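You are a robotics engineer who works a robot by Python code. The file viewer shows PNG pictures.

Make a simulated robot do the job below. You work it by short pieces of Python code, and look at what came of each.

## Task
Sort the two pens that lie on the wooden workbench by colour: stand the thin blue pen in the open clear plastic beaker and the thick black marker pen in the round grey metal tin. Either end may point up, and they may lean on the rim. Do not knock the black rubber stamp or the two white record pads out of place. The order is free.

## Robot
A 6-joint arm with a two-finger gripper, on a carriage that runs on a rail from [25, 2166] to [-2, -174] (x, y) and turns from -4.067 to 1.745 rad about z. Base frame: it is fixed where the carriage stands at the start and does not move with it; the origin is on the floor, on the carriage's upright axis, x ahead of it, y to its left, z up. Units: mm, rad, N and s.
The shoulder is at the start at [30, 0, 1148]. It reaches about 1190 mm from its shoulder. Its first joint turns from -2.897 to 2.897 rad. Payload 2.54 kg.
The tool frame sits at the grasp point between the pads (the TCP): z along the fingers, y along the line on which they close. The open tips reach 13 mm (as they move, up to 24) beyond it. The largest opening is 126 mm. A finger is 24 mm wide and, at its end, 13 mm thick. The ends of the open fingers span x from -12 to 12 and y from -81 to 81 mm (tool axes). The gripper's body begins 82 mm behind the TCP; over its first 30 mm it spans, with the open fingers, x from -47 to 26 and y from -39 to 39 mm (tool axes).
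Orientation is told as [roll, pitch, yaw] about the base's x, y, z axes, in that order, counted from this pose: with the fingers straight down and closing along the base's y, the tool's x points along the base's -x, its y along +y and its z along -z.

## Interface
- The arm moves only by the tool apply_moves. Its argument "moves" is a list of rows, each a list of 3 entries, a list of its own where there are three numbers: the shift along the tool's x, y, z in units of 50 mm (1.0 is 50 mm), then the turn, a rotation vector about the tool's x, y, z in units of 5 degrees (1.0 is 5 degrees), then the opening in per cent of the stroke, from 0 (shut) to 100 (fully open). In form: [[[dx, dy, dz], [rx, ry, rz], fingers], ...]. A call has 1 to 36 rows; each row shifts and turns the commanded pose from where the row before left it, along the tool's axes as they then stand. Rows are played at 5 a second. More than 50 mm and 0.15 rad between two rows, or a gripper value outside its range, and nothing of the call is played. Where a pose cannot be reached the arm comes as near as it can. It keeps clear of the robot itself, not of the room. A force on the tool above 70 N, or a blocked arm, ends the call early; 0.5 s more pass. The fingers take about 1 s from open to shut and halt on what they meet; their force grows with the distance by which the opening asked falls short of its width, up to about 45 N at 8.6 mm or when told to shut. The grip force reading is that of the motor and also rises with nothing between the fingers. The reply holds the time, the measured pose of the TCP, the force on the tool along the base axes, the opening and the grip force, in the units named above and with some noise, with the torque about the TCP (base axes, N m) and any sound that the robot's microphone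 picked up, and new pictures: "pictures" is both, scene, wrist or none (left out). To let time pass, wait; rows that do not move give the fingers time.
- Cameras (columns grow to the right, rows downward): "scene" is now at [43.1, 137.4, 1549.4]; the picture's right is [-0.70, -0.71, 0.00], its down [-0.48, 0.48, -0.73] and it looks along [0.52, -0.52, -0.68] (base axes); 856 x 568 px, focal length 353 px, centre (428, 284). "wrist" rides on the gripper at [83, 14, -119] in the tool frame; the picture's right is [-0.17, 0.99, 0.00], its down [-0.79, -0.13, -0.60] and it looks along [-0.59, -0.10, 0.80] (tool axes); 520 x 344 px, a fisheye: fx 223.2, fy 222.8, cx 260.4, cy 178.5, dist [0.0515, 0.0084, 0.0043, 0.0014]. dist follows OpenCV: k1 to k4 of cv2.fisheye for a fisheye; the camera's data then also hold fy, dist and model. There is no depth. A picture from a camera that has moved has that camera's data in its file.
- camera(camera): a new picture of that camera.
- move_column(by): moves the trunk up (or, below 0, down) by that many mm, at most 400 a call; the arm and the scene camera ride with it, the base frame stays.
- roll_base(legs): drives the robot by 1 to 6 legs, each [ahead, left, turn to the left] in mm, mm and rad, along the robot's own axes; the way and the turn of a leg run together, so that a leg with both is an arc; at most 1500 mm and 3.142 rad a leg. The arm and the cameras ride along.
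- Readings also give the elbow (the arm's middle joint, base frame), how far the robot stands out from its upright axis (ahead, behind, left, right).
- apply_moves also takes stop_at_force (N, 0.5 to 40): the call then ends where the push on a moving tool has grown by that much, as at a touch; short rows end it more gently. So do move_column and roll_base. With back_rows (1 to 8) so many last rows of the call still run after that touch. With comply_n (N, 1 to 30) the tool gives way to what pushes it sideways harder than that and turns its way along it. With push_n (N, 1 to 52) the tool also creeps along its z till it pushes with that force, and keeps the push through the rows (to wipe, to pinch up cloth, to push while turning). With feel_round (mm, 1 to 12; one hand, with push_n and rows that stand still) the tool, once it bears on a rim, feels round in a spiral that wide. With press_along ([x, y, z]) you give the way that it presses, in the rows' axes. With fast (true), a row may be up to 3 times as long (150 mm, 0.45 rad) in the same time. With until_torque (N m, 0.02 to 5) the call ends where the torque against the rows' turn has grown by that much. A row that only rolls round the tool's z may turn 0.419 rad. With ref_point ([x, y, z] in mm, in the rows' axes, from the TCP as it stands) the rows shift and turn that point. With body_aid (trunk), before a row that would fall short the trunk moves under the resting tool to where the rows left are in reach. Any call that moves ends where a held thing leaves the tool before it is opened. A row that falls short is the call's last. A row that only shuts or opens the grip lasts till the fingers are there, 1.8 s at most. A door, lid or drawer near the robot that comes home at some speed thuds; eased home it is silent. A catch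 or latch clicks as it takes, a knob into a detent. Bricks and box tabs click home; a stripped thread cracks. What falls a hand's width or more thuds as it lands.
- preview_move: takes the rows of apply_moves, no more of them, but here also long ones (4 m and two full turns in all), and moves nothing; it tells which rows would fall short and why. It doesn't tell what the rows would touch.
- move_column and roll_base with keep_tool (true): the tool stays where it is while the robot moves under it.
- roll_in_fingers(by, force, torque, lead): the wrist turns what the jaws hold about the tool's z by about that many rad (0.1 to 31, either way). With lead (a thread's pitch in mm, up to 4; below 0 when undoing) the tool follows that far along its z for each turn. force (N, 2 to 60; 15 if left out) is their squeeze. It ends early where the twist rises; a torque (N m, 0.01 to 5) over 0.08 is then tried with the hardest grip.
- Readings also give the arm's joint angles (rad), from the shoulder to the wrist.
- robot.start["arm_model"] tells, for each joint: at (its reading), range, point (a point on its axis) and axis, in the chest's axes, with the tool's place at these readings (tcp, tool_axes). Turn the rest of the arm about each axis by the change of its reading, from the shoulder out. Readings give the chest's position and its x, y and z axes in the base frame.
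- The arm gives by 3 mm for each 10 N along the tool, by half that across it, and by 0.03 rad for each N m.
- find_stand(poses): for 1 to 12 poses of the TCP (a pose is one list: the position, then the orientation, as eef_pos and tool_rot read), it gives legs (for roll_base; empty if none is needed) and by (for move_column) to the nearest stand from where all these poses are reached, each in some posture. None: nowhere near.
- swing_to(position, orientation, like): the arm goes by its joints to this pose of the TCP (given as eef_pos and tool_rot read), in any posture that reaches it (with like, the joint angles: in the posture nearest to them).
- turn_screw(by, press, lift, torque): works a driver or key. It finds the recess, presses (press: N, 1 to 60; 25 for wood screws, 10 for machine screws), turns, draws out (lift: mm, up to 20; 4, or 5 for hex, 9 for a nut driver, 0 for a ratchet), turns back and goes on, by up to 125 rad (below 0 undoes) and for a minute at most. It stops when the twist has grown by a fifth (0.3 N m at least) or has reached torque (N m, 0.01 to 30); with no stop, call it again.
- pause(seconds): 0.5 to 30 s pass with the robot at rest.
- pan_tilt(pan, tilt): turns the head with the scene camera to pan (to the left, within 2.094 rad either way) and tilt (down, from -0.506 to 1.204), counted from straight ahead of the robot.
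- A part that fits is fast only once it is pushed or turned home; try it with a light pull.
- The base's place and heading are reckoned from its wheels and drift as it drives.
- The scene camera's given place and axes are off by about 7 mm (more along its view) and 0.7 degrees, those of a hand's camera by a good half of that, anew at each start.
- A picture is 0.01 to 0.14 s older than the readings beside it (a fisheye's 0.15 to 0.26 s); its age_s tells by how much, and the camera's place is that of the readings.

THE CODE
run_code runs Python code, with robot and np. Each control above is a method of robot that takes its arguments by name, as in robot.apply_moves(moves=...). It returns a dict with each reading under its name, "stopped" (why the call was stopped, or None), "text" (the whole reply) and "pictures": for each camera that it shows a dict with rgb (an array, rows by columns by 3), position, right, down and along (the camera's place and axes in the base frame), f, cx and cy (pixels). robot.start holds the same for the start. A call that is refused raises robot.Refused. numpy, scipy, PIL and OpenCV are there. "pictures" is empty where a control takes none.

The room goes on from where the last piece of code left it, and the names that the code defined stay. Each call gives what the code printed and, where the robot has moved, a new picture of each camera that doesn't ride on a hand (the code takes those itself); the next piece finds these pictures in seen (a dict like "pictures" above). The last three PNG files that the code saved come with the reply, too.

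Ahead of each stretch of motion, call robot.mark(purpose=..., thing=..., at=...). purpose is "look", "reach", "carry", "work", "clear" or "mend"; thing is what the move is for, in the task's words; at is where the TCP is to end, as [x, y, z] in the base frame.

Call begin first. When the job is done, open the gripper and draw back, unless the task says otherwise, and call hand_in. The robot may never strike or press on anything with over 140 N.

Request:
begin()

```text
The code runs in /workdir/runs/start0.
time: 0.0
eef_pos: [135.0, -551.6, 1211.8]
tool_rot: [0.0, -0.001, 0.0]
contact_force: [-0.1, -0.4, -0.3]
torque: [0.0, -0.01, 0.0]
grip_width: 124.7
gripper_force: 0.0
joint angles: [1.382, 0.168, 0.0, 1.92, 0.0, 1.571, -1.382]
elbow: [46.0, -73.7, 1589.3]
trunk travel left (down, up): [-368.0, 122.0]
robot x, y, heading: [2.0, -1.6, -0.004]
stands out: [238.0, 238.0, 2398.0, 633.0]
chest position: [-0.0, 0.7, 1148.8]
chest axes: [[1.0, 0.0, 0.0], [0.0, 1.0, 0.0], [0.0, 0.0, 1.0]]
head pan, tilt: [-0.782, 0.749]
at 0 s; pictures: scene
```

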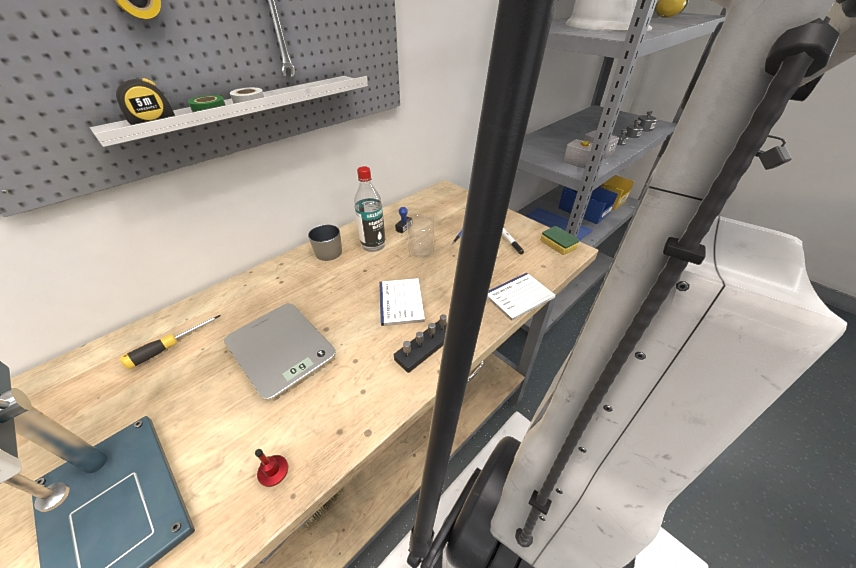

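```python
from PIL import Image
import cv2
print({k:v for k,v in robot.start.items() if k not in('pictures','text')})
s=robot.camera(camera='scene'); 
w=robot.camera(camera='wrist')
S=s['pictures']['scene'];W=w['pictures']['wrist']
print({k:v for k,v in S.items() if k!='rgb'});print({k:v for k,v in W.items() if k!='rgb'})
Image.fromarray(S['rgb'][140:360,290:620]).resize((1320,880),Image.LANCZOS).save('a.png')
Image.fromarray(W['rgb']).resize((1040,688),Image.LANCZOS).save('b.png')
```

```text
{'stopped': None, 'time': 0.0, 'eef_pos': [135.0, -551.6, 1211.8], 'tool_rot': [0.0, -0.001, 0.0], 'contact_force': [-0.1, -0.4, -0.3], 'torque': [0.0, -0.01, 0.0], 'grip_width': 124.7, 'gripper_force': 0.0, 'joint angles': [1.382, 0.168, 0.0, 1.92, 0.0, 1.571, -1.382], 'elbow': [46.0, -73.7, 1589.3], 'trunk travel left (down, up)': [-368.0, 122.0], 'robot x, y, heading': [2.0, -1.6, -0.004], 'stands out': [238.0, 238.0, 2398.0, 633.0], 'chest position': [-0.0, 0.7, 1148.8], 'chest axes': [[1.0, 0.0, 0.0], [0.0, 1.0, 0.0], [0.0, 0.0, 1.0]], 'head pan, tilt': [-0.782, 0.749], 'arm_model': {'at': [1.38248, 0.16738, 0.0, 1.92021, 0.0, 1.5708, -1.38248], 'range': [[-2.86234, 2.86234], [-0.90757, 1.46608], [0.0, 0.0], [0.48869, 2.9147], [-2.86234, 2.86234], [-2.00713, 2.00713], [-3.00197, 3.00197]], 'point': [[30.0, 0.0, -178.0], [30.0, 0.0, 0.0], [34.2, -22.0, 132.3], [43.9, -73.2, 440.9], [116.5, -454.2, 299.7], [135.3, -552.4, 299.7], [135.2, -552.5, 234.7]], 'axis': [[0.0, 0.0, -1.0], [0.0, 0.0, 0.0], [0.0, 0.0, 0.0], [0.0, 0.0, 0.0], [0.1872, -0.9823, 0.0], [0.9823, 0.1872, -0.0001], [-0.0001, -0.0001, -1.0]], 'slides': [False, False, False, False, False, False, False], 'tcp': [135.2, -552.5, 63.9], 'tool_axes': [[-1.0, 0.0, 0.0001], [0.0, 1.0, -0.0001], [-0.0001, -0.0001, -1.0]]}}
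{'position': array([  43.1,  137.4, 1549.4]), 'right': array([-0.7044, -0.7098,  0.    ]), 'down': array([-0.4833,  0.4797, -0.7323]), 'along': array([ 0.5198, -0.5159, -0.6809]), 'f': 353.1, 'cx': 428.0, 'cy': 284.0, 'age_s': 0.079}
{'position': array([  52.9, -538. , 1332. ]), 'right': array([ 1.639e-01,  9.865e-01, -5.000e-04]), 'down': array([ 0.7904, -0.1312,  0.5983]), 'along': array([ 0.5902, -0.0985, -0.8012]), 'f': 223.2, 'cx': 260.4, 'cy': 178.5, 'fy': 222.8, 'dist': array([0.0515, 0.0084, 0.0043, 0.0014]), 'model': 'fisheye', 'age_s': 0.194}
at 0 s; pictures: a.png, b.png
```

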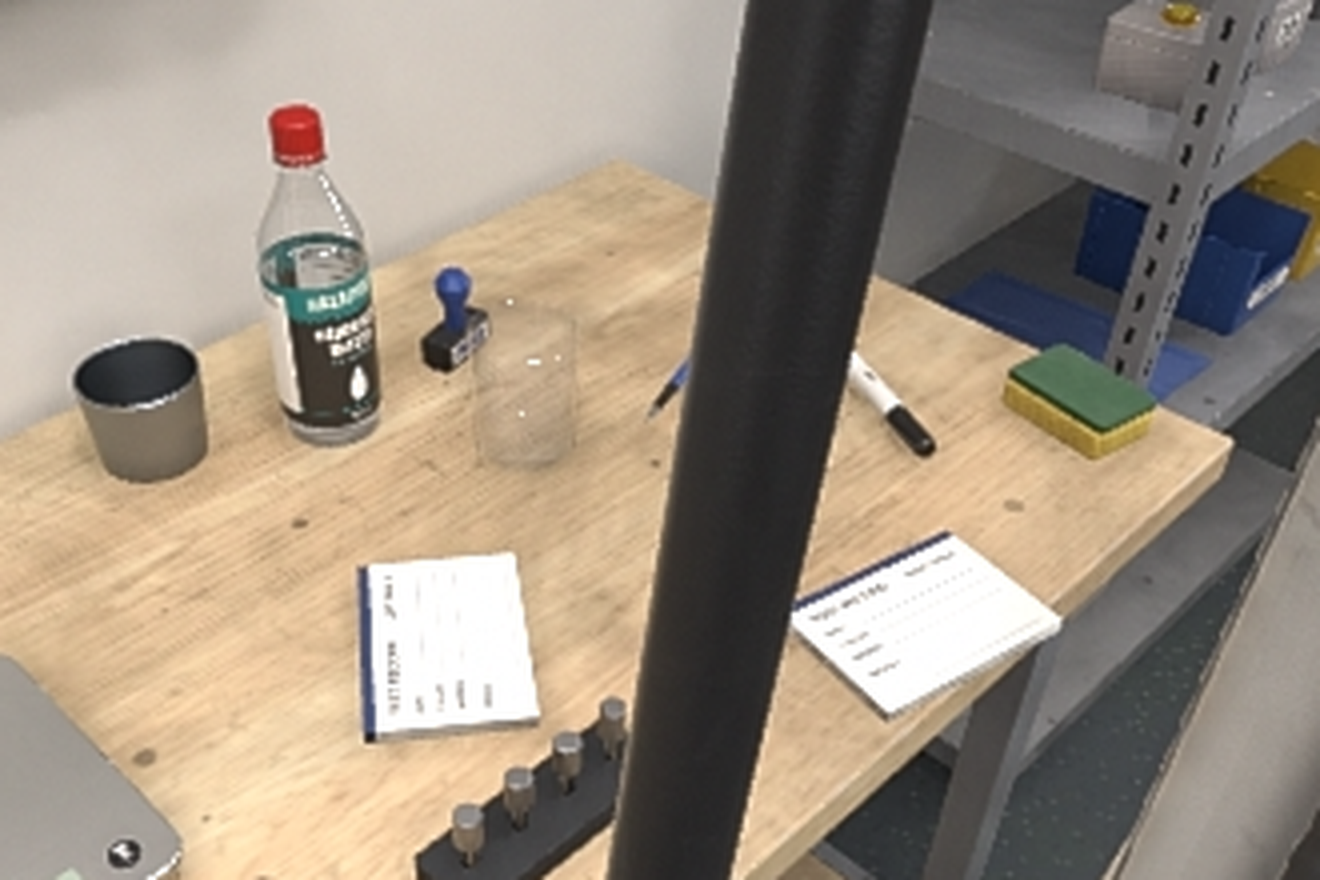

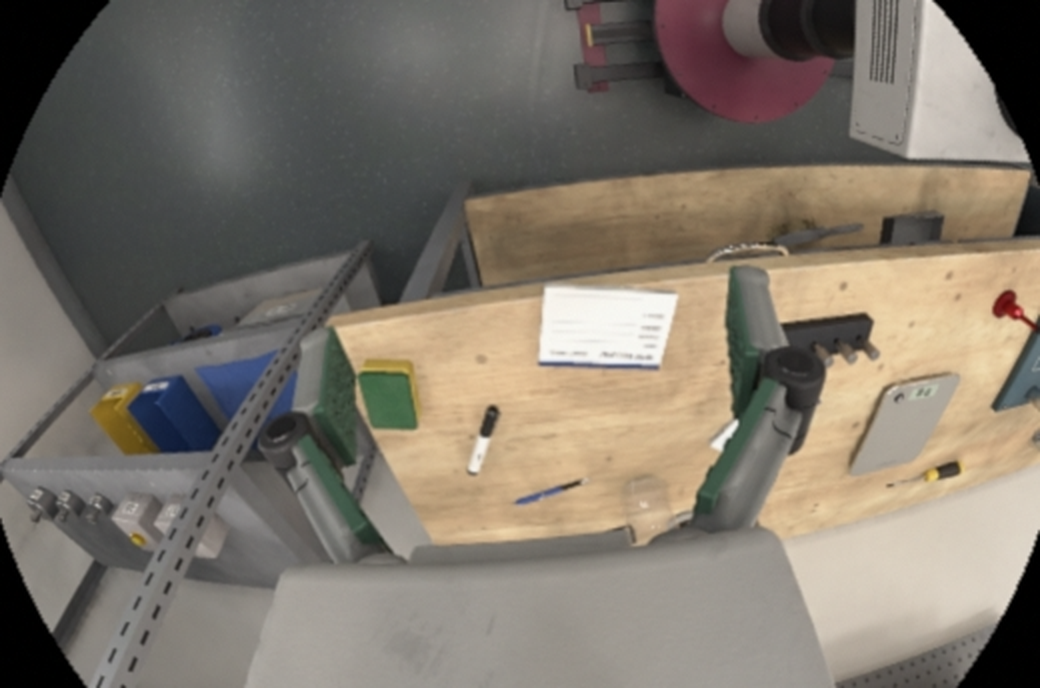

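```python
def ray(P,u,v):
    if P.get('model')=='fisheye':
        K=np.array([[P['f'],0,P['cx']],[0,P['fy'],P['cy']],[0,0,1.]])
        x=(u-P['cx'])/P['f'];y=(v-P['cy'])/P['fy'];td=np.hypot(x,y);t=td;k=P['dist']
        for i in range(20): t=td/(1+k[0]*t**2+k[1]*t**4+k[2]*t**6+k[3]*t**8)
        c=np.array([np.sin(t)*x/td,np.sin(t)*y/td,np.cos(t)])
    else:
        c=np.array([(u-P['cx'])/P['f'],(v-P['cy'])/P['f'],1])
    d=c[0]*np.array(P['right'])+c[1]*np.array(P['down'])+c[2]*np.array(P['along'])
    return np.array(P['position'],float),d/np.linalg.norm(d)
def proj(P,X):
    d=np.array(X,float)-P['position'];c=np.array([d@P['right'],d@P['down'],d@P['along']])
    if P.get('model')=='fisheye':
        r=np.hypot(c[0],c[1]);t=np.arctan2(r,c[2]);k=P['dist'];td=t*(1+k[0]*t**2+k[1]*t**4+k[2]*t**6+k[3]*t**8)
        return np.array([P['cx']+P['f']*td*c[0]/r,P['cy']+P['fy']*td*c[1]/r])
    return np.array([P['cx']+P['f']*c[0]/c[2],P['cy']+P['f']*c[1]/c[2]])
def tri(*rs):
    A=np.zeros((3,3));b=np.zeros(3)
    for o,d in rs:
        M=np.eye(3)-np.outer(d,d);A+=M;b+=M@o
    X=np.linalg.solve(A,b)
    return X.round(1),[round(float(np.linalg.norm(np.cross(X-o,d))),1) for o,d in rs]
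def onz(P,u,v,z):
    o,d=ray(P,u,v);return (o+d*(z-o[2])/d[2]).round(1)
def crop(P,x0,y0,x1,y1,k,name):
    Image.fromarray(P['rgb'][y0:y1,x0:x1]).resize(((x1-x0)*k,(y1-y0)*k),Image.BICUBIC).save(name)
sc=lambda x,y:(290+(x+.5)/4-.5,140+(y+.5)/4-.5)
wc=lambda x,y:((x+.5)/2-.5,(y+.5)/2-.5)
for n,a,b in [('mk',(928,448),(493,410)),('p1',(949,533),(539,365)),('p2',(1060,622),(544,287)),('p3',(888,712),(676,293)),('pen tip',(648,418),(588,481)),('corner',(1232,438),(331,317)),]:
    print(n,tri(ray(S,*sc(*a)),ray(W,*wc(*b))))
S0,W0=S,W
crop(W,215,185,365,285,8,'a.png')
```

```text
mk (array([ 435.5, -638.4,  914.4]), [1.8, 1.8])
p1 (array([ 372.2, -569.9,  913.8]), [2.5, 2.5])
p2 (array([ 273.9, -550.5,  909.2]), [1.6, 1.6])
p3 (array([ 304.5, -406.6,  909.5]), [0.3, 0.3])
pen tip (array([ 611.3, -526.7,  909.3]), [3.2, 3.2])
corner (array([ 274.6, -798.7,  915.2]), [7.0, 7.0])
at 0 s; pictures: a.png
```

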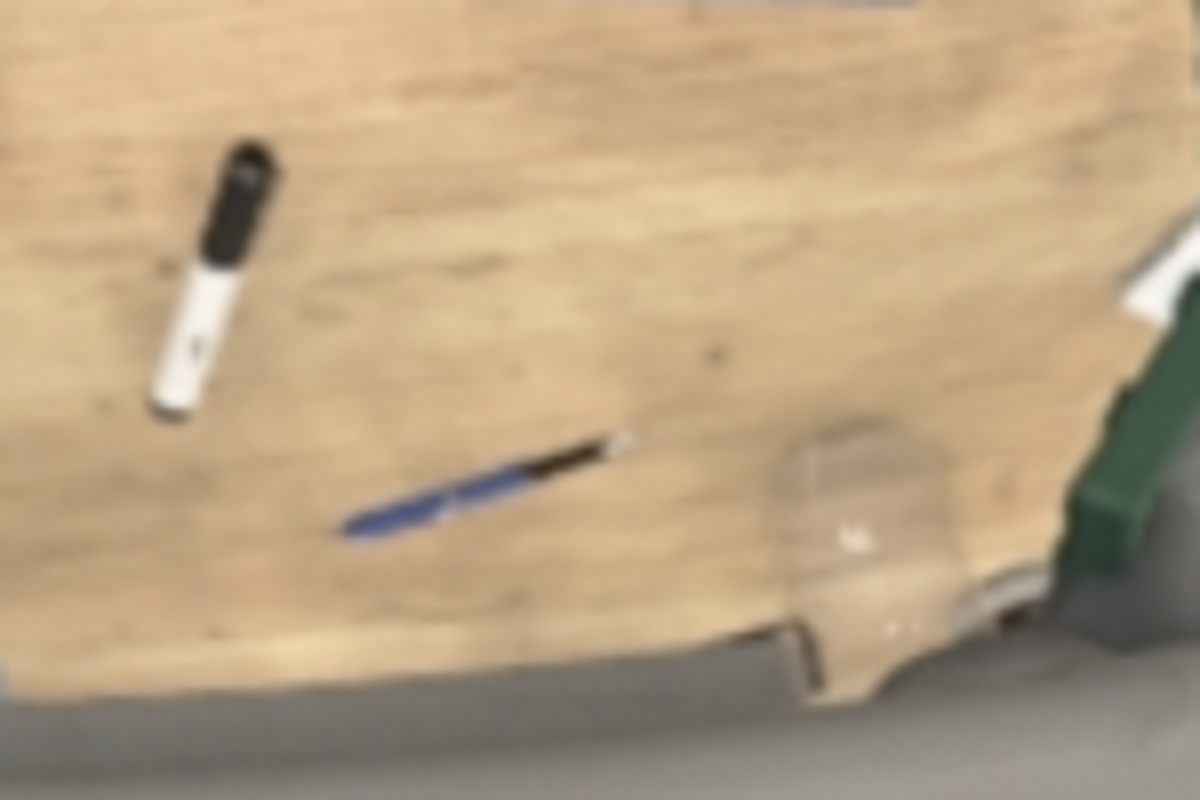

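```python
c8=lambda x,y:(215+(x+.5)/8-.5,185+(y+.5)/8-.5)
print('marker',onz(W,*c8(252,150),912),onz(W,*c8(170,415),912))
print('pen',onz(W,*c8(640,436),908),onz(W,*c8(335,532),908))
# average several scene pictures
ims=[robot.camera(camera='scene')['pictures']['scene']['rgb'].astype(float) for i in range(8)]
Sa=dict(S);Sa['rgb']=np.mean(ims,0).astype(np.uint8)
crop(Sa,300,160,450,270,9,'a.png')
crop(Sa,395,200,455,265,16,'b.png')
```

```text
marker [ 435.1 -639.2  912. ] [ 564.5 -698.   912. ]
pen [ 612.5 -524.6  908. ] [ 655.1 -651.4  908. ]
at 0 s; pictures: a.png, b.png
```

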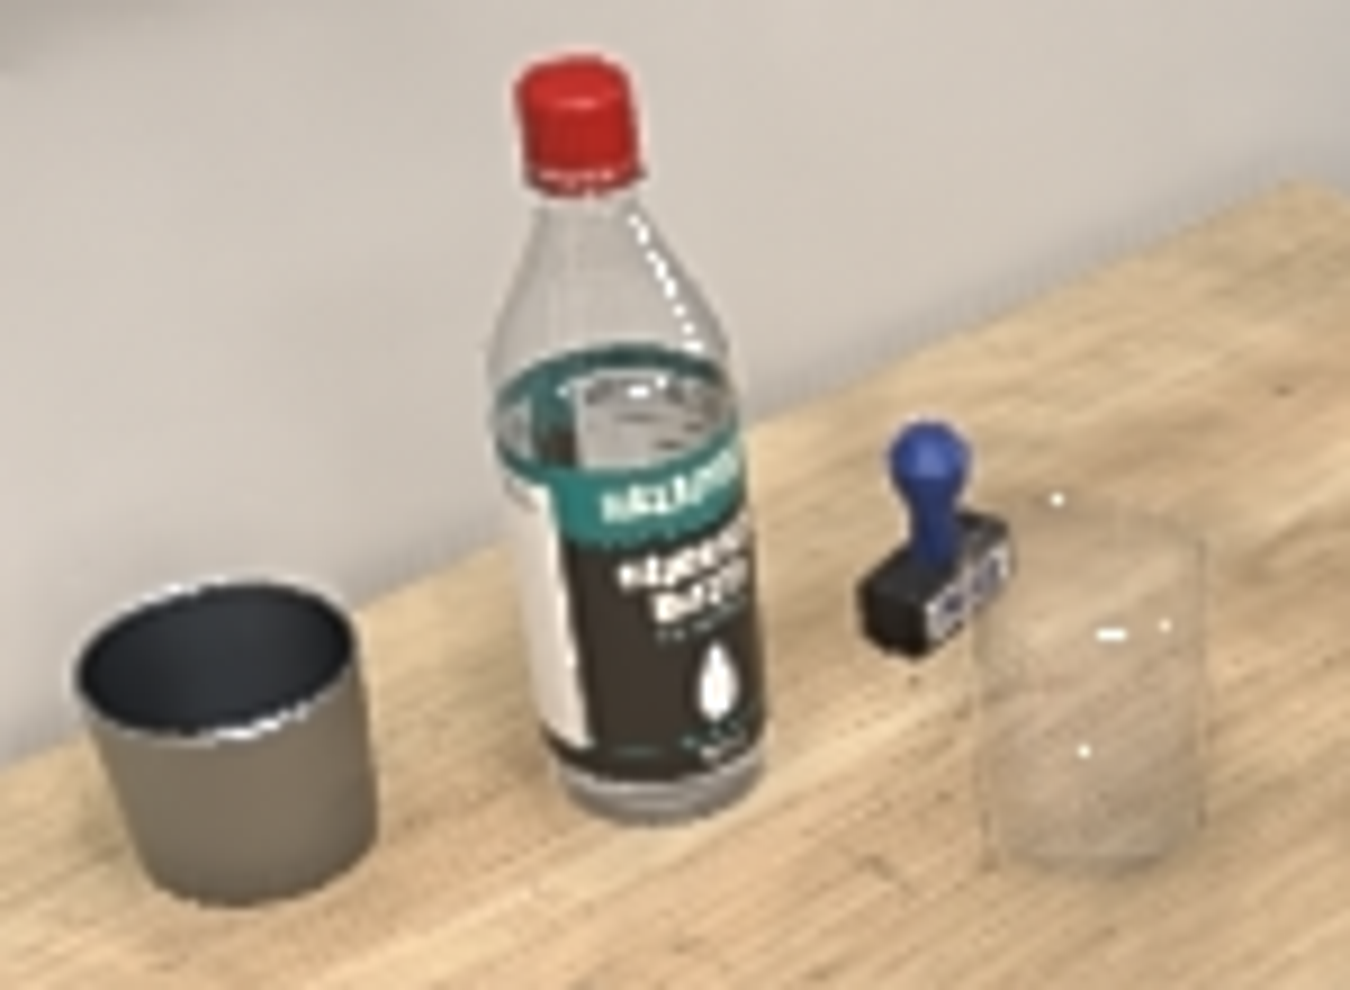

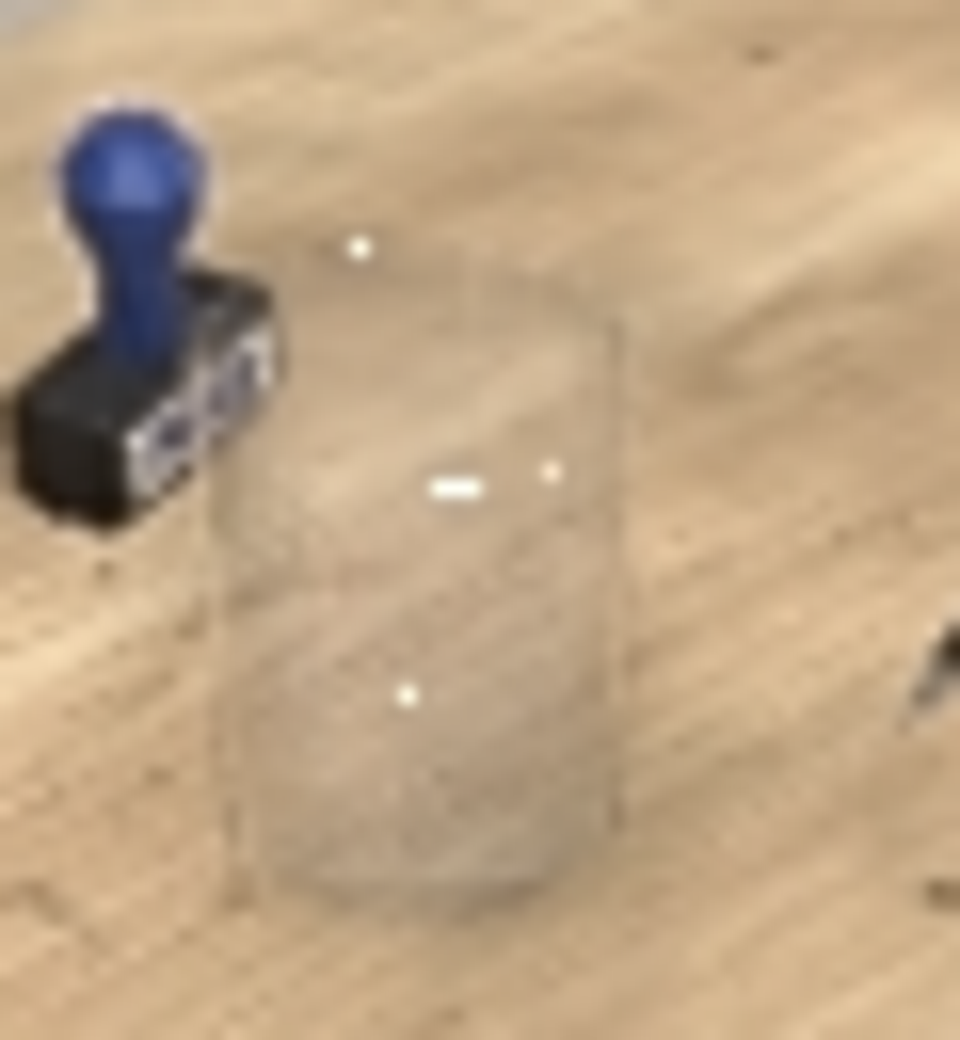

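```python
from scipy.optimize import least_squares
c9=lambda x,y:(300+(x+.5)/9-.5,160+(y+.5)/9-.5)
c16=lambda x,y:(395+(x+.5)/16-.5,200+(y+.5)/16-.5)
def circ(c,r,z,n=360):
    a=np.linspace(0,2*np.pi,n);return np.c_[c[0]+r*np.cos(a),c[1]+r*np.sin(a),np.full(n,z)]
def fitcyl(P,top,bot,zb,x0):
    def f(p):
        return [np.linalg.norm(onzz(P,*q,p[3])[:2]-p[:2])-p[2] for q in top]+[np.linalg.norm(onzz(P,*q,zb)[:2]-p[:2])-p[2] for q in bot]
    r=least_squares(f,x0);return r.x.round(1),r.fun.round(1)
def onzz(P,u,v,z):
    o,d=ray(P,u,v);return (o+d*(z-o[2])/d[2])
for zb in (900,906):
  print('tin',fitcyl(S,[c9(*q) for q in [(73,680),(230,580),(362,640),(200,742),(310,705),(130,602),(110,725)]],[c9(*q) for q in [(240,905),(170,885),(330,875),(372,830)]],zb,[750,-250,38,980]))
  print('beaker',fitcyl(S,[c16(*q) for q in [(358,245),(455,490),(550,470),(625,370),(560,285),(212,370)]],[c16(*q) for q in [(430,925),(300,890),(560,880)]],zb,[650,-420,38,1000]))
  print('bottle front',onz(S,*c9(660,825),zb),'stamp',onz(S,*c9(905,660),zb), 'back corner',onz(S,*c9(1300,180),zb),onz(S,*c9(0,770),zb))
for z in (1080,1100,1120): print(onz(S,*c9(575,85),z))
print(onz(S,*c9(545,740),903),onz(S,*c9(768,725),903))
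```

```text
tin (array([ 793.9, -218.3,   42.4, 1009.2]), array([  0.8,  -2.1,  -1.9,   1.3,  -2.5,   1.6,   0.9, -16. ,  10.4,
        -9.1,  16.5]))
beaker (array([ 664. , -449. ,   38.5,  994.5]), array([ 3.2,  0.8,  1.7, -1.4, -1.5, -2.2,  1.8, -1.1, -1.3]))
bottle front [ 757.9 -339.   900. ] stamp [ 772.1 -460.5  900. ] back corner [ 925.4 -827.6  900. ] [ 940.3 -198.6  900. ]
tin (array([ 786.9, -215. ,   42. , 1014.2]), array([  0.8,  -2.1,  -1.9,   1.2,  -2.5,   1.6,   0.9, -15.8,  10.3,
        -9. ,  16.3]))
beaker (array([ 658.2, -443.6,   38.1,  999.6]), array([ 3.2,  0.8,  1.7, -1.4, -1.5, -2.2,  1.8, -1.1, -1.3]))
bottle front [ 751.3 -334.6  906. ] stamp [ 765.4 -454.9  906. ] back corner [ 917.3 -818.7  906. ] [ 932.  -195.5  906. ]
[ 898.3 -438.1 1080. ]
[ 861.8 -413.5 1100. ]
[ 825.4 -389.  1120. ]
[ 819.9 -338.5  903. ] [ 772.8 -398.3  903. ]
at 0 s; pictures: none, as the robot has not moved
```

```python
for zb in (900,906):
  print('tin',fitcyl(S,[c9(*q) for q in [(73,680),(230,580),(362,640),(200,742),(310,705),(130,602),(110,725)]],[c9(*q) for q in [(240,905),(170,885),(330,875),(372,830)]],zb,[840,-250,44,975]))
print(onz(S,*c9(240,905),903))
# shelf of pegboard
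for u,v in [(366,78),(368,87),(104,148),(92,128),(399,105),(0,216)]:
    o,d=ray(S,u,v);print([(o+d*(x-o[0])/d[0]).round() for x in (880,950)])
Image.fromarray(Sa['rgb']).resize((1712,1136),Image.BICUBIC).save('a.png')
```

```text
tin (array([ 858.1, -245.8,   45. ,  963.7]), array([-0.8, -0.6,  1.5,  1.5, -0.5,  1.6, -0.4,  3.1, -2.8,  0.3, -2.9]))
tin (array([ 850.6, -242.3,   44.6,  969.1]), array([-0.8, -0.6,  1.5,  1.4, -0.5,  1.6, -0.4,  3.1, -2.8,  0.3, -2.9]))
[ 816.6 -214.6  903. ]
[array([ 880., -470., 1320.]), array([ 950., -520., 1301.])]
[array([ 880., -473., 1299.]), array([ 950., -524., 1278.])]
[array([ 880.,  107., 1303.]), array([ 950.,  104., 1282.])]
[array([ 880.,  106., 1336.]), array([ 950.,  104., 1318.])]
[array([ 880., -576., 1234.]), array([ 950., -635., 1208.])]
[array([ 880.,  281., 1241.]), array([ 950.,  293., 1216.])]
at 0 s; pictures: a.png
```

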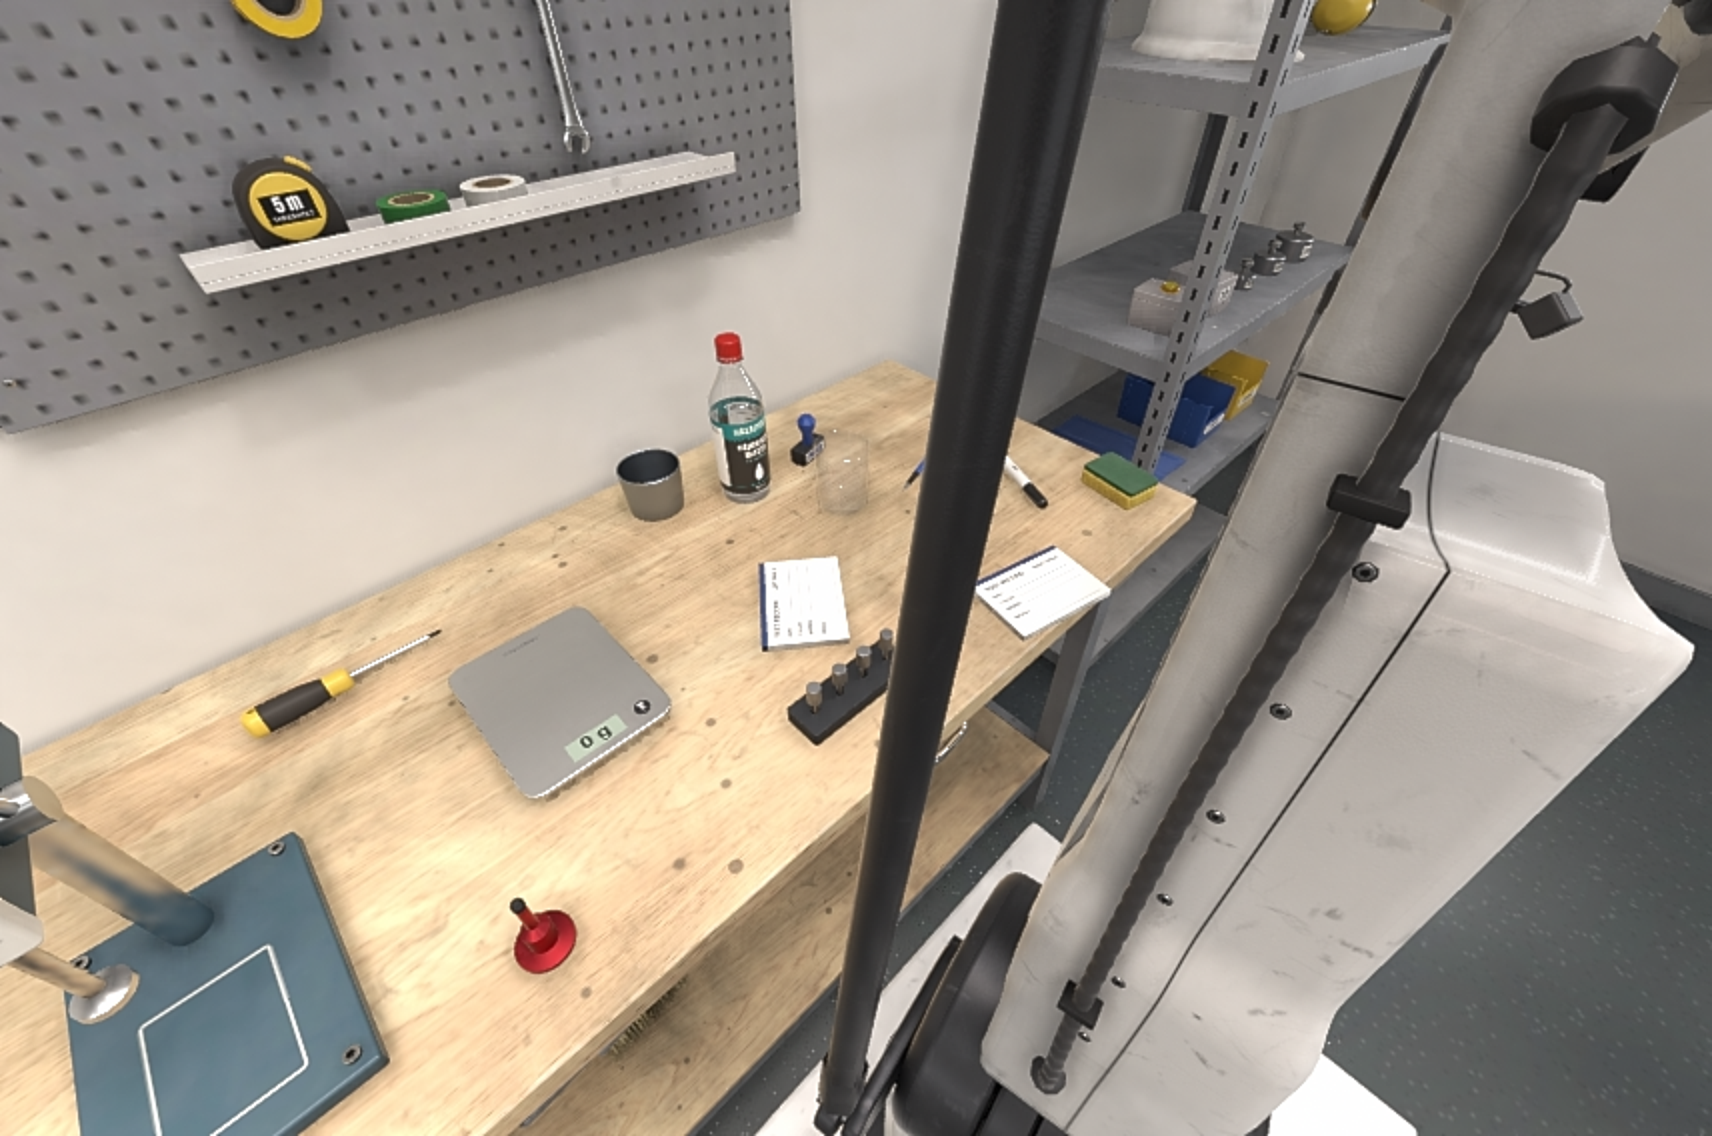

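```python
from scipy.spatial.transform import Rotation as Ro, Slerp, RotationSpline
from scipy.interpolate import CubicSpline, PchipInterpolator
R0=np.diag([-1.,1,-1])
def Rm(rpy): return Ro.from_euler('xyz',rpy).as_matrix()@R0
def rpy(R): return Ro.from_matrix(R@R0).as_euler('xyz')
last=robot.start
def cur(): return np.array(last['eef_pos'],float),Rm(last['tool_rot'])
def plan(wps,g0,vmax=42,wmax=0.125,nmin=3,start=None):
    p0,Rc=start or cur()
    P=[p0]+[np.array(w[0],float) for w in wps];Rs=[Rc]+[w[1] for w in wps];G=[g0]+[w[2] for w in wps]
    t=[0]
    for i in range(1,len(P)):
        t.append(t[-1]+max(np.linalg.norm(P[i]-P[i-1])/vmax,Ro.from_matrix(Rs[i-1].T@Rs[i]).magnitude()/wmax,1e-3))
    fp=PchipInterpolator(t,P);E=np.unwrap([rpy(R) for R in Rs],axis=0);fe=PchipInterpolator(t,E)
    n=max(nmin,int(np.ceil(t[-1]))+2)
    while True:
        v=np.minimum(1,np.minimum(np.arange(n)+1,n-np.arange(n))/3.);s=np.cumsum(v)/v.sum()*t[-1];s[-1]=t[-1]
        rows=[];pp,Rp=p0,Rc;ok=True;path=[]
        for si in s:
            p=fp(si);R=Rm(fe(si));d=Rp.T@(p-pp);rv=Ro.from_matrix(Rp.T@R).as_rotvec()
            if np.linalg.norm(d)>min(49,vmax*1.2) or np.linalg.norm(rv)>0.147: ok=False
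            rows.append([(d/50).tolist(),(np.degrees(rv)/5).tolist(),float(np.interp(si,t,G))]);pp,Rp=p,R;path.append((p,R))
        if ok: plan.path=path;return rows
        n+=1
def go(rows,**k):
    global last
    last=robot.apply_moves(moves=rows,**k)
    print(last['text']);return last
def pic(c,n=4):
    L=[robot.camera(camera=c)['pictures'][c] for i in range(n)]
    P=dict(L[-1]);P['rgb']=np.mean([l['rgb'] for l in L],0).astype(np.uint8)
    for k in('position','right','down','along'):P[k]=np.mean([l[k] for l in L],0)
    return P
def show(P,name,k=2):
    h,w=P['rgb'].shape[:2];crop(P,0,0,w,h,k,name)
yawp=np.arctan2(-651.4+524.6,655.1-612.5);print(yawp)
rows=plan([([644,-618,995],Rm([0,0,yawp]),35)],100)
print(len(rows),robot.preview_move(moves=rows)['text'])
robot.mark(purpose='reach',thing='thin blue pen',at=[646,-623,928])
go(rows)
W1=pic('wrist');show(W1,'a.png',3)
```

```text
-1.2466817106084909
16 every row is in reach
time: 3.9
eef_pos: [644.9, -619.1, 995.8]
tool_rot: [-0.006, 0.001, -1.247]
contact_force: [0.2, 0.2, 0.5]
torque: [0.04, -0.02, 0.01]
grip_width: 41.7
gripper_force: 0.1
joint angles: [0.789, 1.04, 0.0, 1.925, -0.003, 1.574, 0.457]
elbow: [302.7, -275.6, 1375.7]
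joints allow a turn about the tool's z of: [2.443, -3.316]
trunk travel left (down, up): [-368.0, 122.0]
robot x, y, heading: [2.0, -1.6, -0.004]
stands out: [699.0, 238.0, 2398.0, 673.0]
chest position: [-0.0, 0.7, 1148.8]
chest axes: [[1.0, 0.0, 0.0], [0.0, 1.0, 0.0], [0.0, 0.0, 1.0]]
head pan, tilt: [-0.782, 0.749]
at 4 s; pictures: scene, a.png
```

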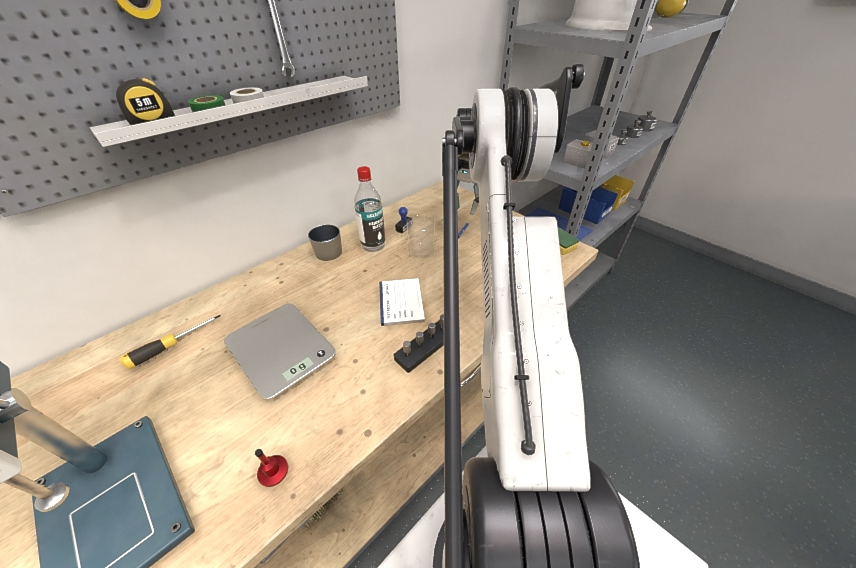

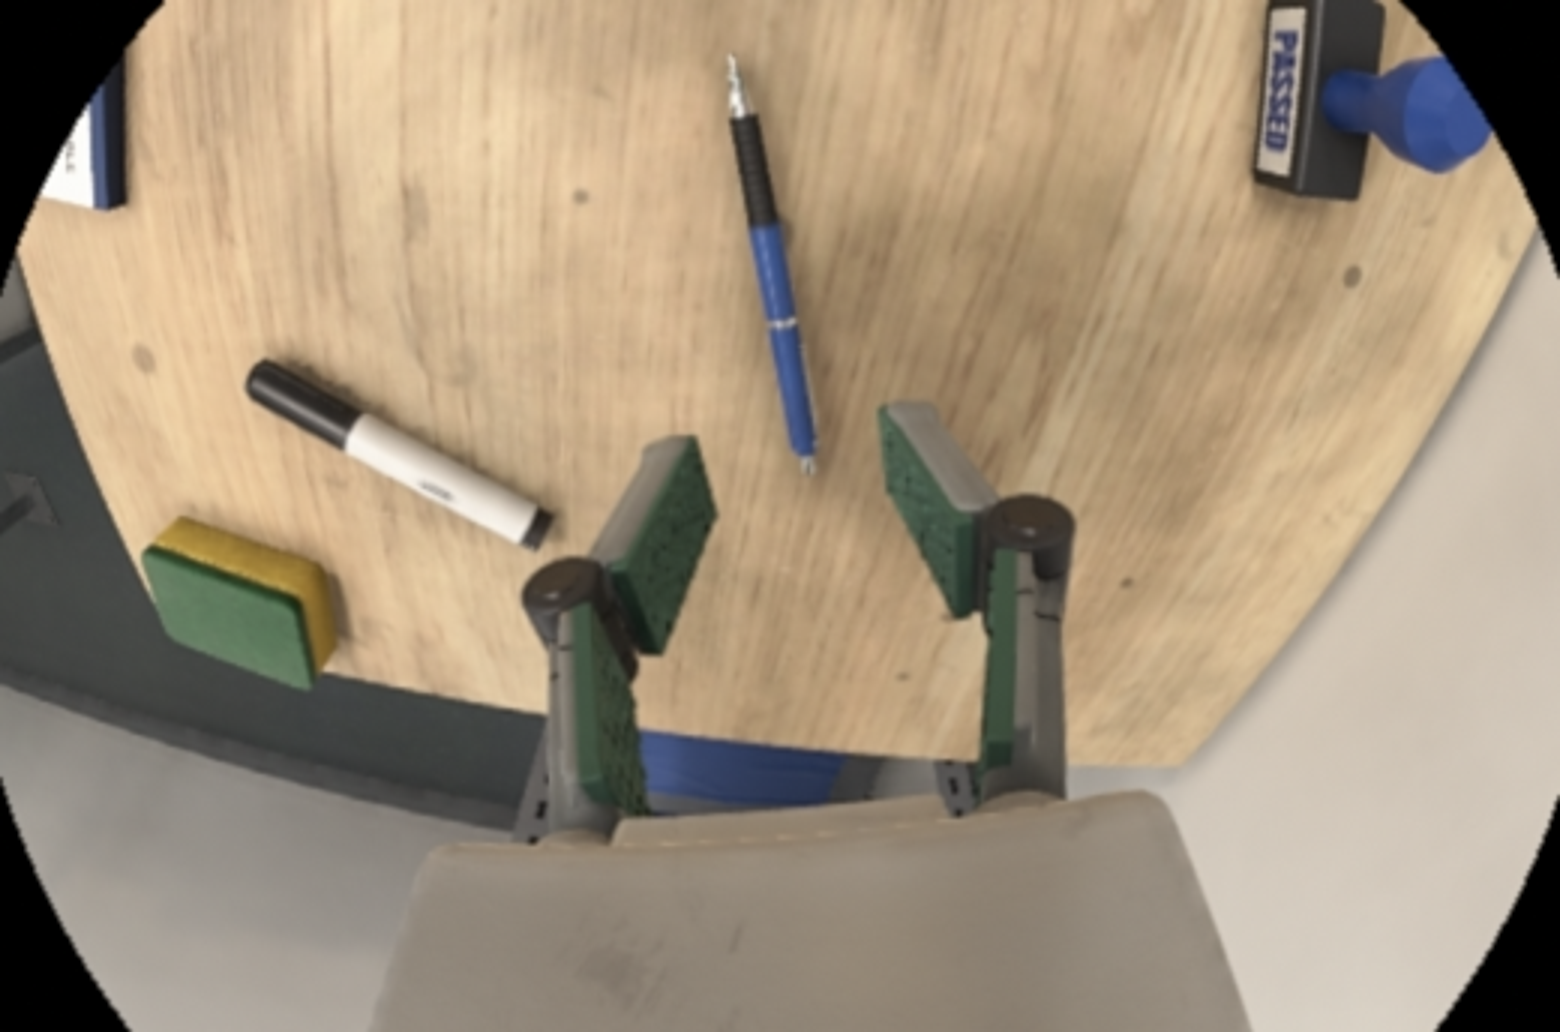

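```python
c3=lambda x,y:((x+.5)/3-.5,(y+.5)/3-.5)
for n,a,b in [('pen blk/blue',c8(527,472),(765,228)),('pen silver/blk',c8(605,448),(743,117)),('blue end',c8(338,531),(806,455)),('mk cap/white',c8(220,266),(352,432)),('mk white end',c8(172,408),(530,522)),('knot',wc(481,359),(143,358)),('knot2',c8(513,370),(580,197)),('pad',wc(539,365),(107,208))]:
    print(n,tri(ray(W0,*a),ray(W1,*c3(*b))))
for n,a,b in [('knot',(1014,506),(143,358)),('pad',(949,533),(107,208)),('tip',(648,418),(730,55)),('stamp ball',(453,284),(1432,115)),('corner',(617,160),(1183,768)),('k3',(610,253),(1127,582))]:
    print(n,tri(ray(S0,*sc(*a)),ray(W1,*c3(*b))))
for z in (903,908):
    print([onz(W1,*c3(*q),z) for q in [(730,55),(765,228),(783,323),(809,474)]])
    print([onz(W1,*c3(*q),z+4) for q in [(255,378),(352,432),(543,530)]])
print(np.linalg.norm(onz(W1,*c3(751,232),906)-onz(W1,*c3(779,226),906)))
# fingers in the picture
p,R=cur()
for y in (-20.85,20.85):
  for x in(12,-12): print(y,x,(proj(W1,p+R@[x,y,23])+.5)*3)
crop(W1,210,10,320,190,6,'a.png')
```

```text
pen blk/blue (array([ 632.1, -572.3,  904.9]), [2.1, 2.1])
pen silver/blk (array([ 621. , -540.2,  905.5]), [1.7, 1.7])
blue end (array([ 658.4, -651.2,  905.5]), [0.4, 0.4])
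mk cap/white (array([ 485.8, -660.9,  913. ]), [0.1, 0.1])
mk white end (array([ 557.8, -694.2,  913. ]), [1.6, 1.6])
knot (array([ 366.1, -640.9,  899.5]), [1.0, 1.0])
knot2 (array([ 573.1, -570.6,  900.3]), [1.4, 1.4])
pad (array([ 379. , -572.3,  909.4]), [1.4, 1.4])
knot (array([ 362. , -643.9,  896.8]), [0.5, 0.5])
pad (array([ 373.6, -575.2,  905.9]), [0.9, 0.9])
tip (array([ 612.9, -526.1,  905. ]), [2.5, 2.5])
stamp ball (array([ 787.2, -488.3,  965.3]), [2.2, 2.2])
corner (array([ 855.7, -750.9,  956.5]), [4.8, 4.8])
k3 (array([ 816.8, -698.2,  894.7]), [3.4, 3.4])
[array([ 614.6, -524.3,  903. ]), array([ 632.3, -574.7,  903. ]), array([ 642.7, -604.9,  903. ]), array([ 661.4, -660.8,  903. ])]
[array([ 438.2, -644.1,  907. ]), array([ 481.5, -664.4,  907. ]), array([ 560.8, -700. ,  907. ])]
[array([ 615. , -524.6,  908. ]), array([ 632.3, -573.8,  908. ]), array([ 642.5, -603.3,  908. ]), array([ 660.7, -657.8,  908. ])]
[array([ 442.9, -641.5,  912. ]), array([ 485.1, -661.3,  912. ]), array([ 562.5, -696.1,  912. ])]
8.67294644281864
-20.85 12 [688.40865238 440.27004867]
-20.85 -12 [710.5787444  520.08948121]
20.85 12 [860.42816774 414.27182825]
20.85 -12 [870.06822839 497.85573715]
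at 4 s; pictures: a.png
```

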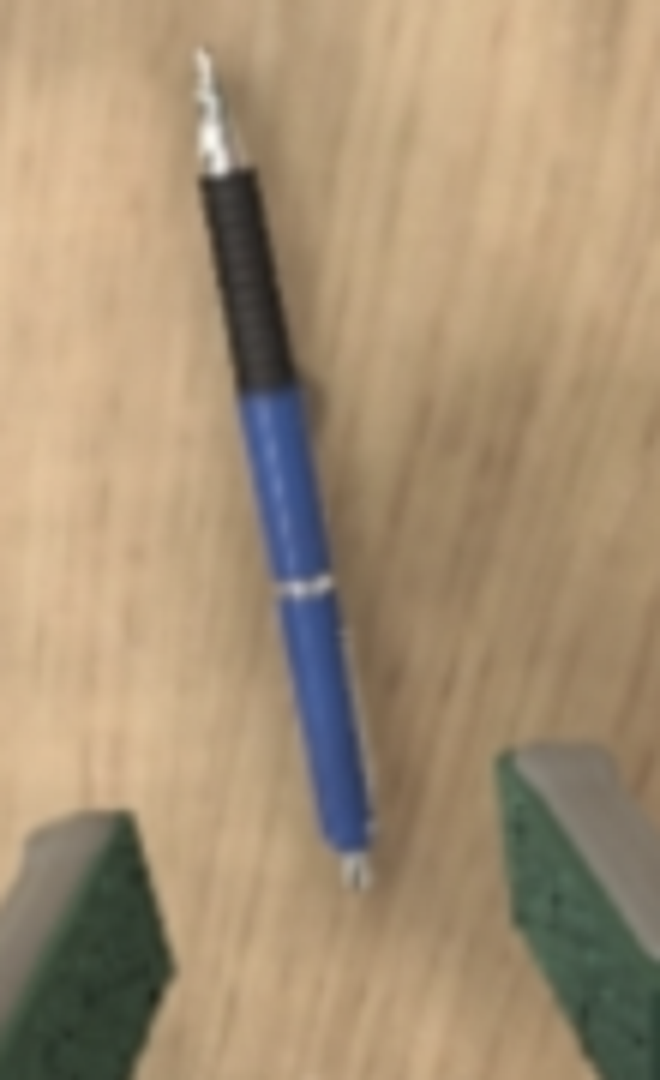

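```python
def adj(P,q):
    A=np.c_[P['right'],P['down'],P['along']];U,_,V=np.linalg.svd(A);A=U@V
    B=A@Ro.from_rotvec(q[3:6]).as_matrix();Q=dict(P);Q['position']=P['position']+A@q[:3];Q['right'],Q['down'],Q['along']=B.T;return Q
pose1=cur();pose0=(np.array(robot.start['eef_pos']),Rm(robot.start['tool_rot']))
cams={'S':S0,'W0':W0,'W1':W1}
pts={ 'bb':(7,{'W0':c8(527,472),'W1':c3(765,228),'S':sc(672,384)}),'sb':(7,{'W0':c8(605,448),'W1':c3(743,117)}),
'cap':(14,{'W0':c8(220,266),'W1':c3(352,432),'S':sc(893,410)}),
'knot':(0,{'W0':wc(481,359),'W1':c3(143,358),'S':sc(1014,506)}),'knot2':(0,{'W0':c8(513,370),'W1':c3(580,197)}),
'knot4':(0,{'W0':c8(715,355),'S':sc(655,463)}),
'pad':(None,{'W0':wc(539,365),'W1':c3(107,208),'S':sc(949,533)}),'k3':(0,{'W1':c3(1127,582),'S':sc(610,253)}),
'ball':(None,{'W1':c3(1432,115),'S':c9(930,460)}),'corner':(0,{'W1':c3(1183,768),'S':c9(1300,180)}),
'p2':(None,{'S':sc(1060,622),'W0':wc(544,287)}),'p3':(None,{'S':sc(888,712),'W0':wc(676,293)})}
del pts['corner']
def bundle():
    names=list(pts);X0=[tri(*[ray(cams[c],*uv) for c,uv in pts[n][1].items()])[0] for n in names]
    def f(x):
        qs,qw,zt,hw,ext=x[:6],x[6:12],x[12],x[13],x[14];r=[]
        r+=list(qs[:3]/5)+list(qs[3:]/0.008)+list(qw[:3]/2.5)+list(qw[3:]/0.005)+[(hw-21.5)/2,(ext-23)/1]
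        C={k:adj(v,qs if k[0]=='S' else qw) for k,v in cams.items()}
        for i,n in enumerate(names):
            X=x[15+3*i:18+3*i]
            for c,uv in pts[n][1].items(): r+=list((proj(C[c],X)-uv)/0.7)
            if pts[n][0] is not None: r.append((X[2]-zt-pts[n][0])/(0.2 if pts[n][0]==0 else 2))
        p,R=pose1
        for (a,b),uv in [((12,-1),(693,437)),((-12,-1),(716,515)),((12,1),(879,409)),((-12,1),(882,486))]:
            r+=list((proj(C['W1'],p+R@[a,b*hw,ext])-c3(*uv))/1.)
        return np.array(r)
    r=least_squares(f,np.r_[np.zeros(12),900,21,23,np.ravel(X0)],loss='soft_l1',x_scale='jac')
    cov=np.linalg.inv(r.jac.T@r.jac)
    print(r.x[:15].round(3),'sd z',cov[12,12]**.5,'rms',r.fun.std());return r.x[:6],r.x[6:12],r.x[12]
np.set_printoptions(suppress=True)
qs,qw,zt=bundle()
A=adj(W1,qw)
print([onz(A,*c3(*q),zt+5) for q in [(730,55),(765,228),(783,323),(809,474)]])
print([onz(A,*c3(*q),zt+9) for q in [(255,378),(352,432),(543,530)]])
```

```text
[ -0.041   0.141  -0.118   0.003  -0.001  -0.002  -2.331   1.385  -0.716
   0.001  -0.002   0.001 901.707  22.251  23.206] sd z 2.250512121297383 rms 0.40793368270030805
[array([ 612.5, -525.3,  906.7]), array([ 629.9, -575.2,  906.7]), array([ 640.1, -605. ,  906.7]), array([ 658.5, -660.3,  906.7])]
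[array([ 437.7, -643.6,  910.7]), array([ 480.6, -663.7,  910.7]), array([ 559. , -699. ,  910.7])]
at 4 s; pictures: none, as the robot has not moved
```

```python
Rp=Rm([0,0,-1.2424])
robot.mark(purpose='reach',thing='thin blue pen',at=[650.7,-637.4,925.5])
go(plan([([650,-635,950],Rp,27),([650.7,-637.4,925.5],Rp,27)],35,vmax=18))
W2=pic('wrist');pose2=cur();crop(W2,170,0,350,240,5,'a.png')
```

```text
time: 5.7
eef_pos: [649.9, -639.0, 924.7]
tool_rot: [0.009, -0.004, -1.246]
contact_force: [-0.2, 0.1, -0.3]
torque: [0.01, 0.02, -0.01]
grip_width: 33.8
gripper_force: 0.0
joint angles: [0.801, 1.159, 0.0, 1.986, 0.005, 1.564, 0.445]
elbow: [313.1, -293.9, 1324.7]
joints allow a turn about the tool's z of: [2.443, -3.316]
trunk travel left (down, up): [-368.0, 122.0]
robot x, y, heading: [2.0, -1.6, -0.004]
stands out: [702.0, 238.0, 2398.0, 691.0]
chest position: [-0.0, 0.7, 1148.8]
chest axes: [[1.0, 0.0, 0.0], [0.0, 1.0, 0.0], [0.0, 0.0, 1.0]]
head pan, tilt: [-0.782, 0.749]
at 6 s; pictures: scene, a.png
```

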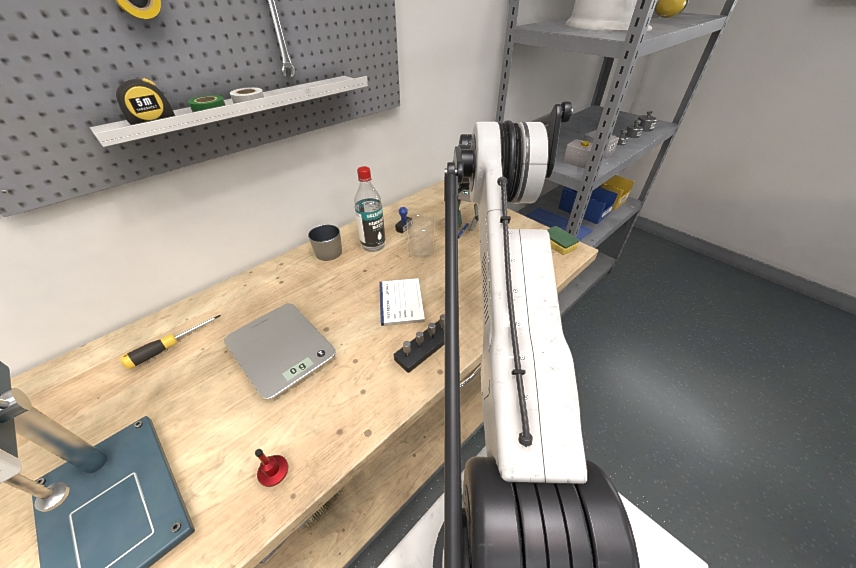

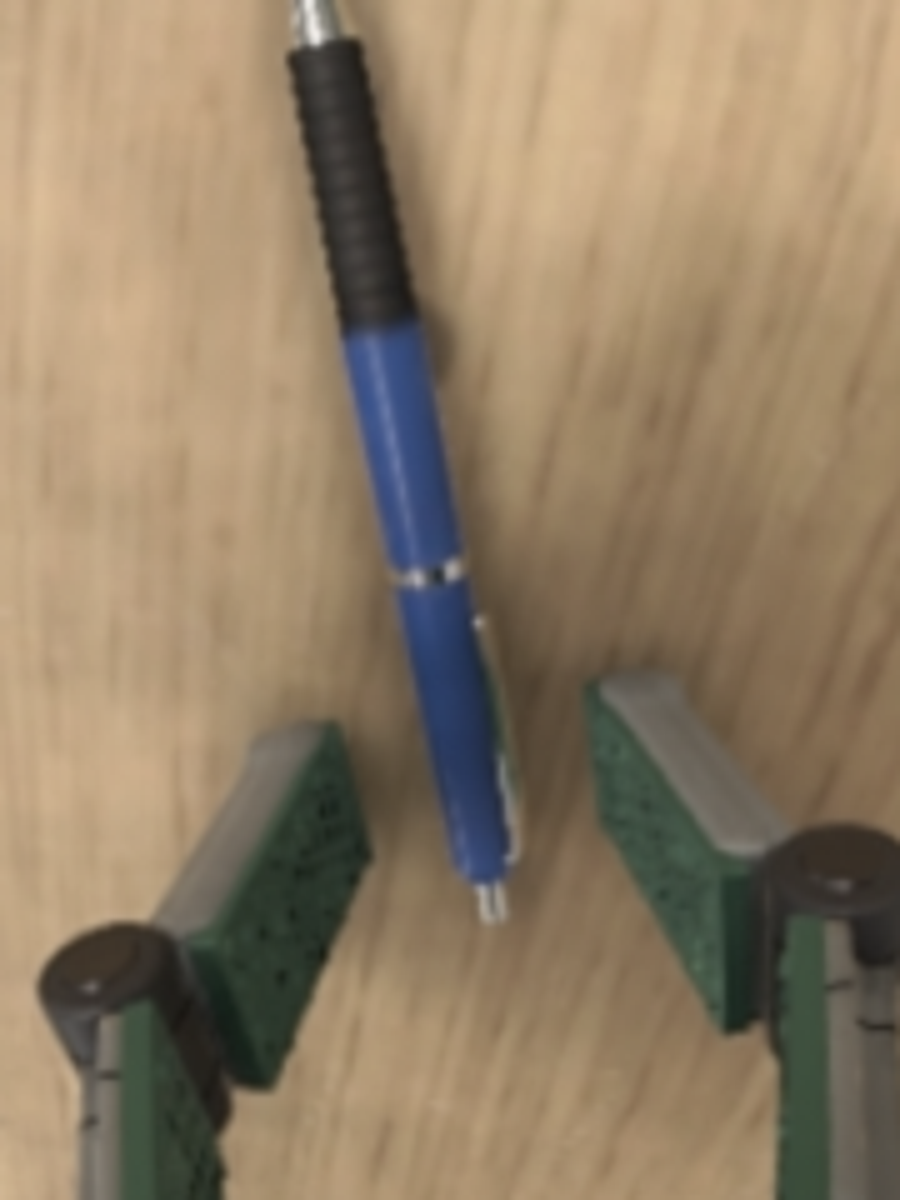

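```python
c5=lambda x,y:(170+(x+.5)/5-.5,(y+.5)/5-.5)
for a,b in [((783,323),(430,575)),((809,474),(494,922)),((765,228),(382,328))]:
    print(tri(ray(adj(W1,qw),*c3(*a)),ray(adj(W2,qw),*c5(*b))))
go([[[0,0,0],[0,0,0],0]])
W3=pic('wrist');pose3=cur();crop(W3,170,0,350,240,5,'a.png')
```

```text
(array([ 638.9, -599.7,  922.7]), [0.4, 0.4])
(array([ 658. , -660.6,  906.5]), [0.6, 0.6])
(array([ 629.6, -572.4,  922.8]), [0.3, 0.3])
time: 6.4
eef_pos: [650.0, -639.0, 924.6]
tool_rot: [0.009, -0.004, -1.246]
contact_force: [0.1, -0.2, 0.1]
mean force: [-0.02, -0.26, -0.21]
torque: [0.0, 0.0, -0.01]
grip_width: 7.9
gripper_force: 41.7
joint angles: [0.801, 1.159, 0.0, 1.986, 0.005, 1.564, 0.445]
elbow: [313.1, -293.9, 1324.7]
joints allow a turn about the tool's z of: [2.443, -3.316]
trunk travel left (down, up): [-368.0, 122.0]
robot x, y, heading: [2.0, -1.6, -0.004]
stands out: [702.0, 238.0, 2398.0, 691.0]
chest position: [-0.0, 0.7, 1148.8]
chest axes: [[1.0, 0.0, 0.0], [0.0, 1.0, 0.0], [0.0, 0.0, 1.0]]
head pan, tilt: [-0.782, 0.749]
at 6 s; pictures: scene, a.png
```

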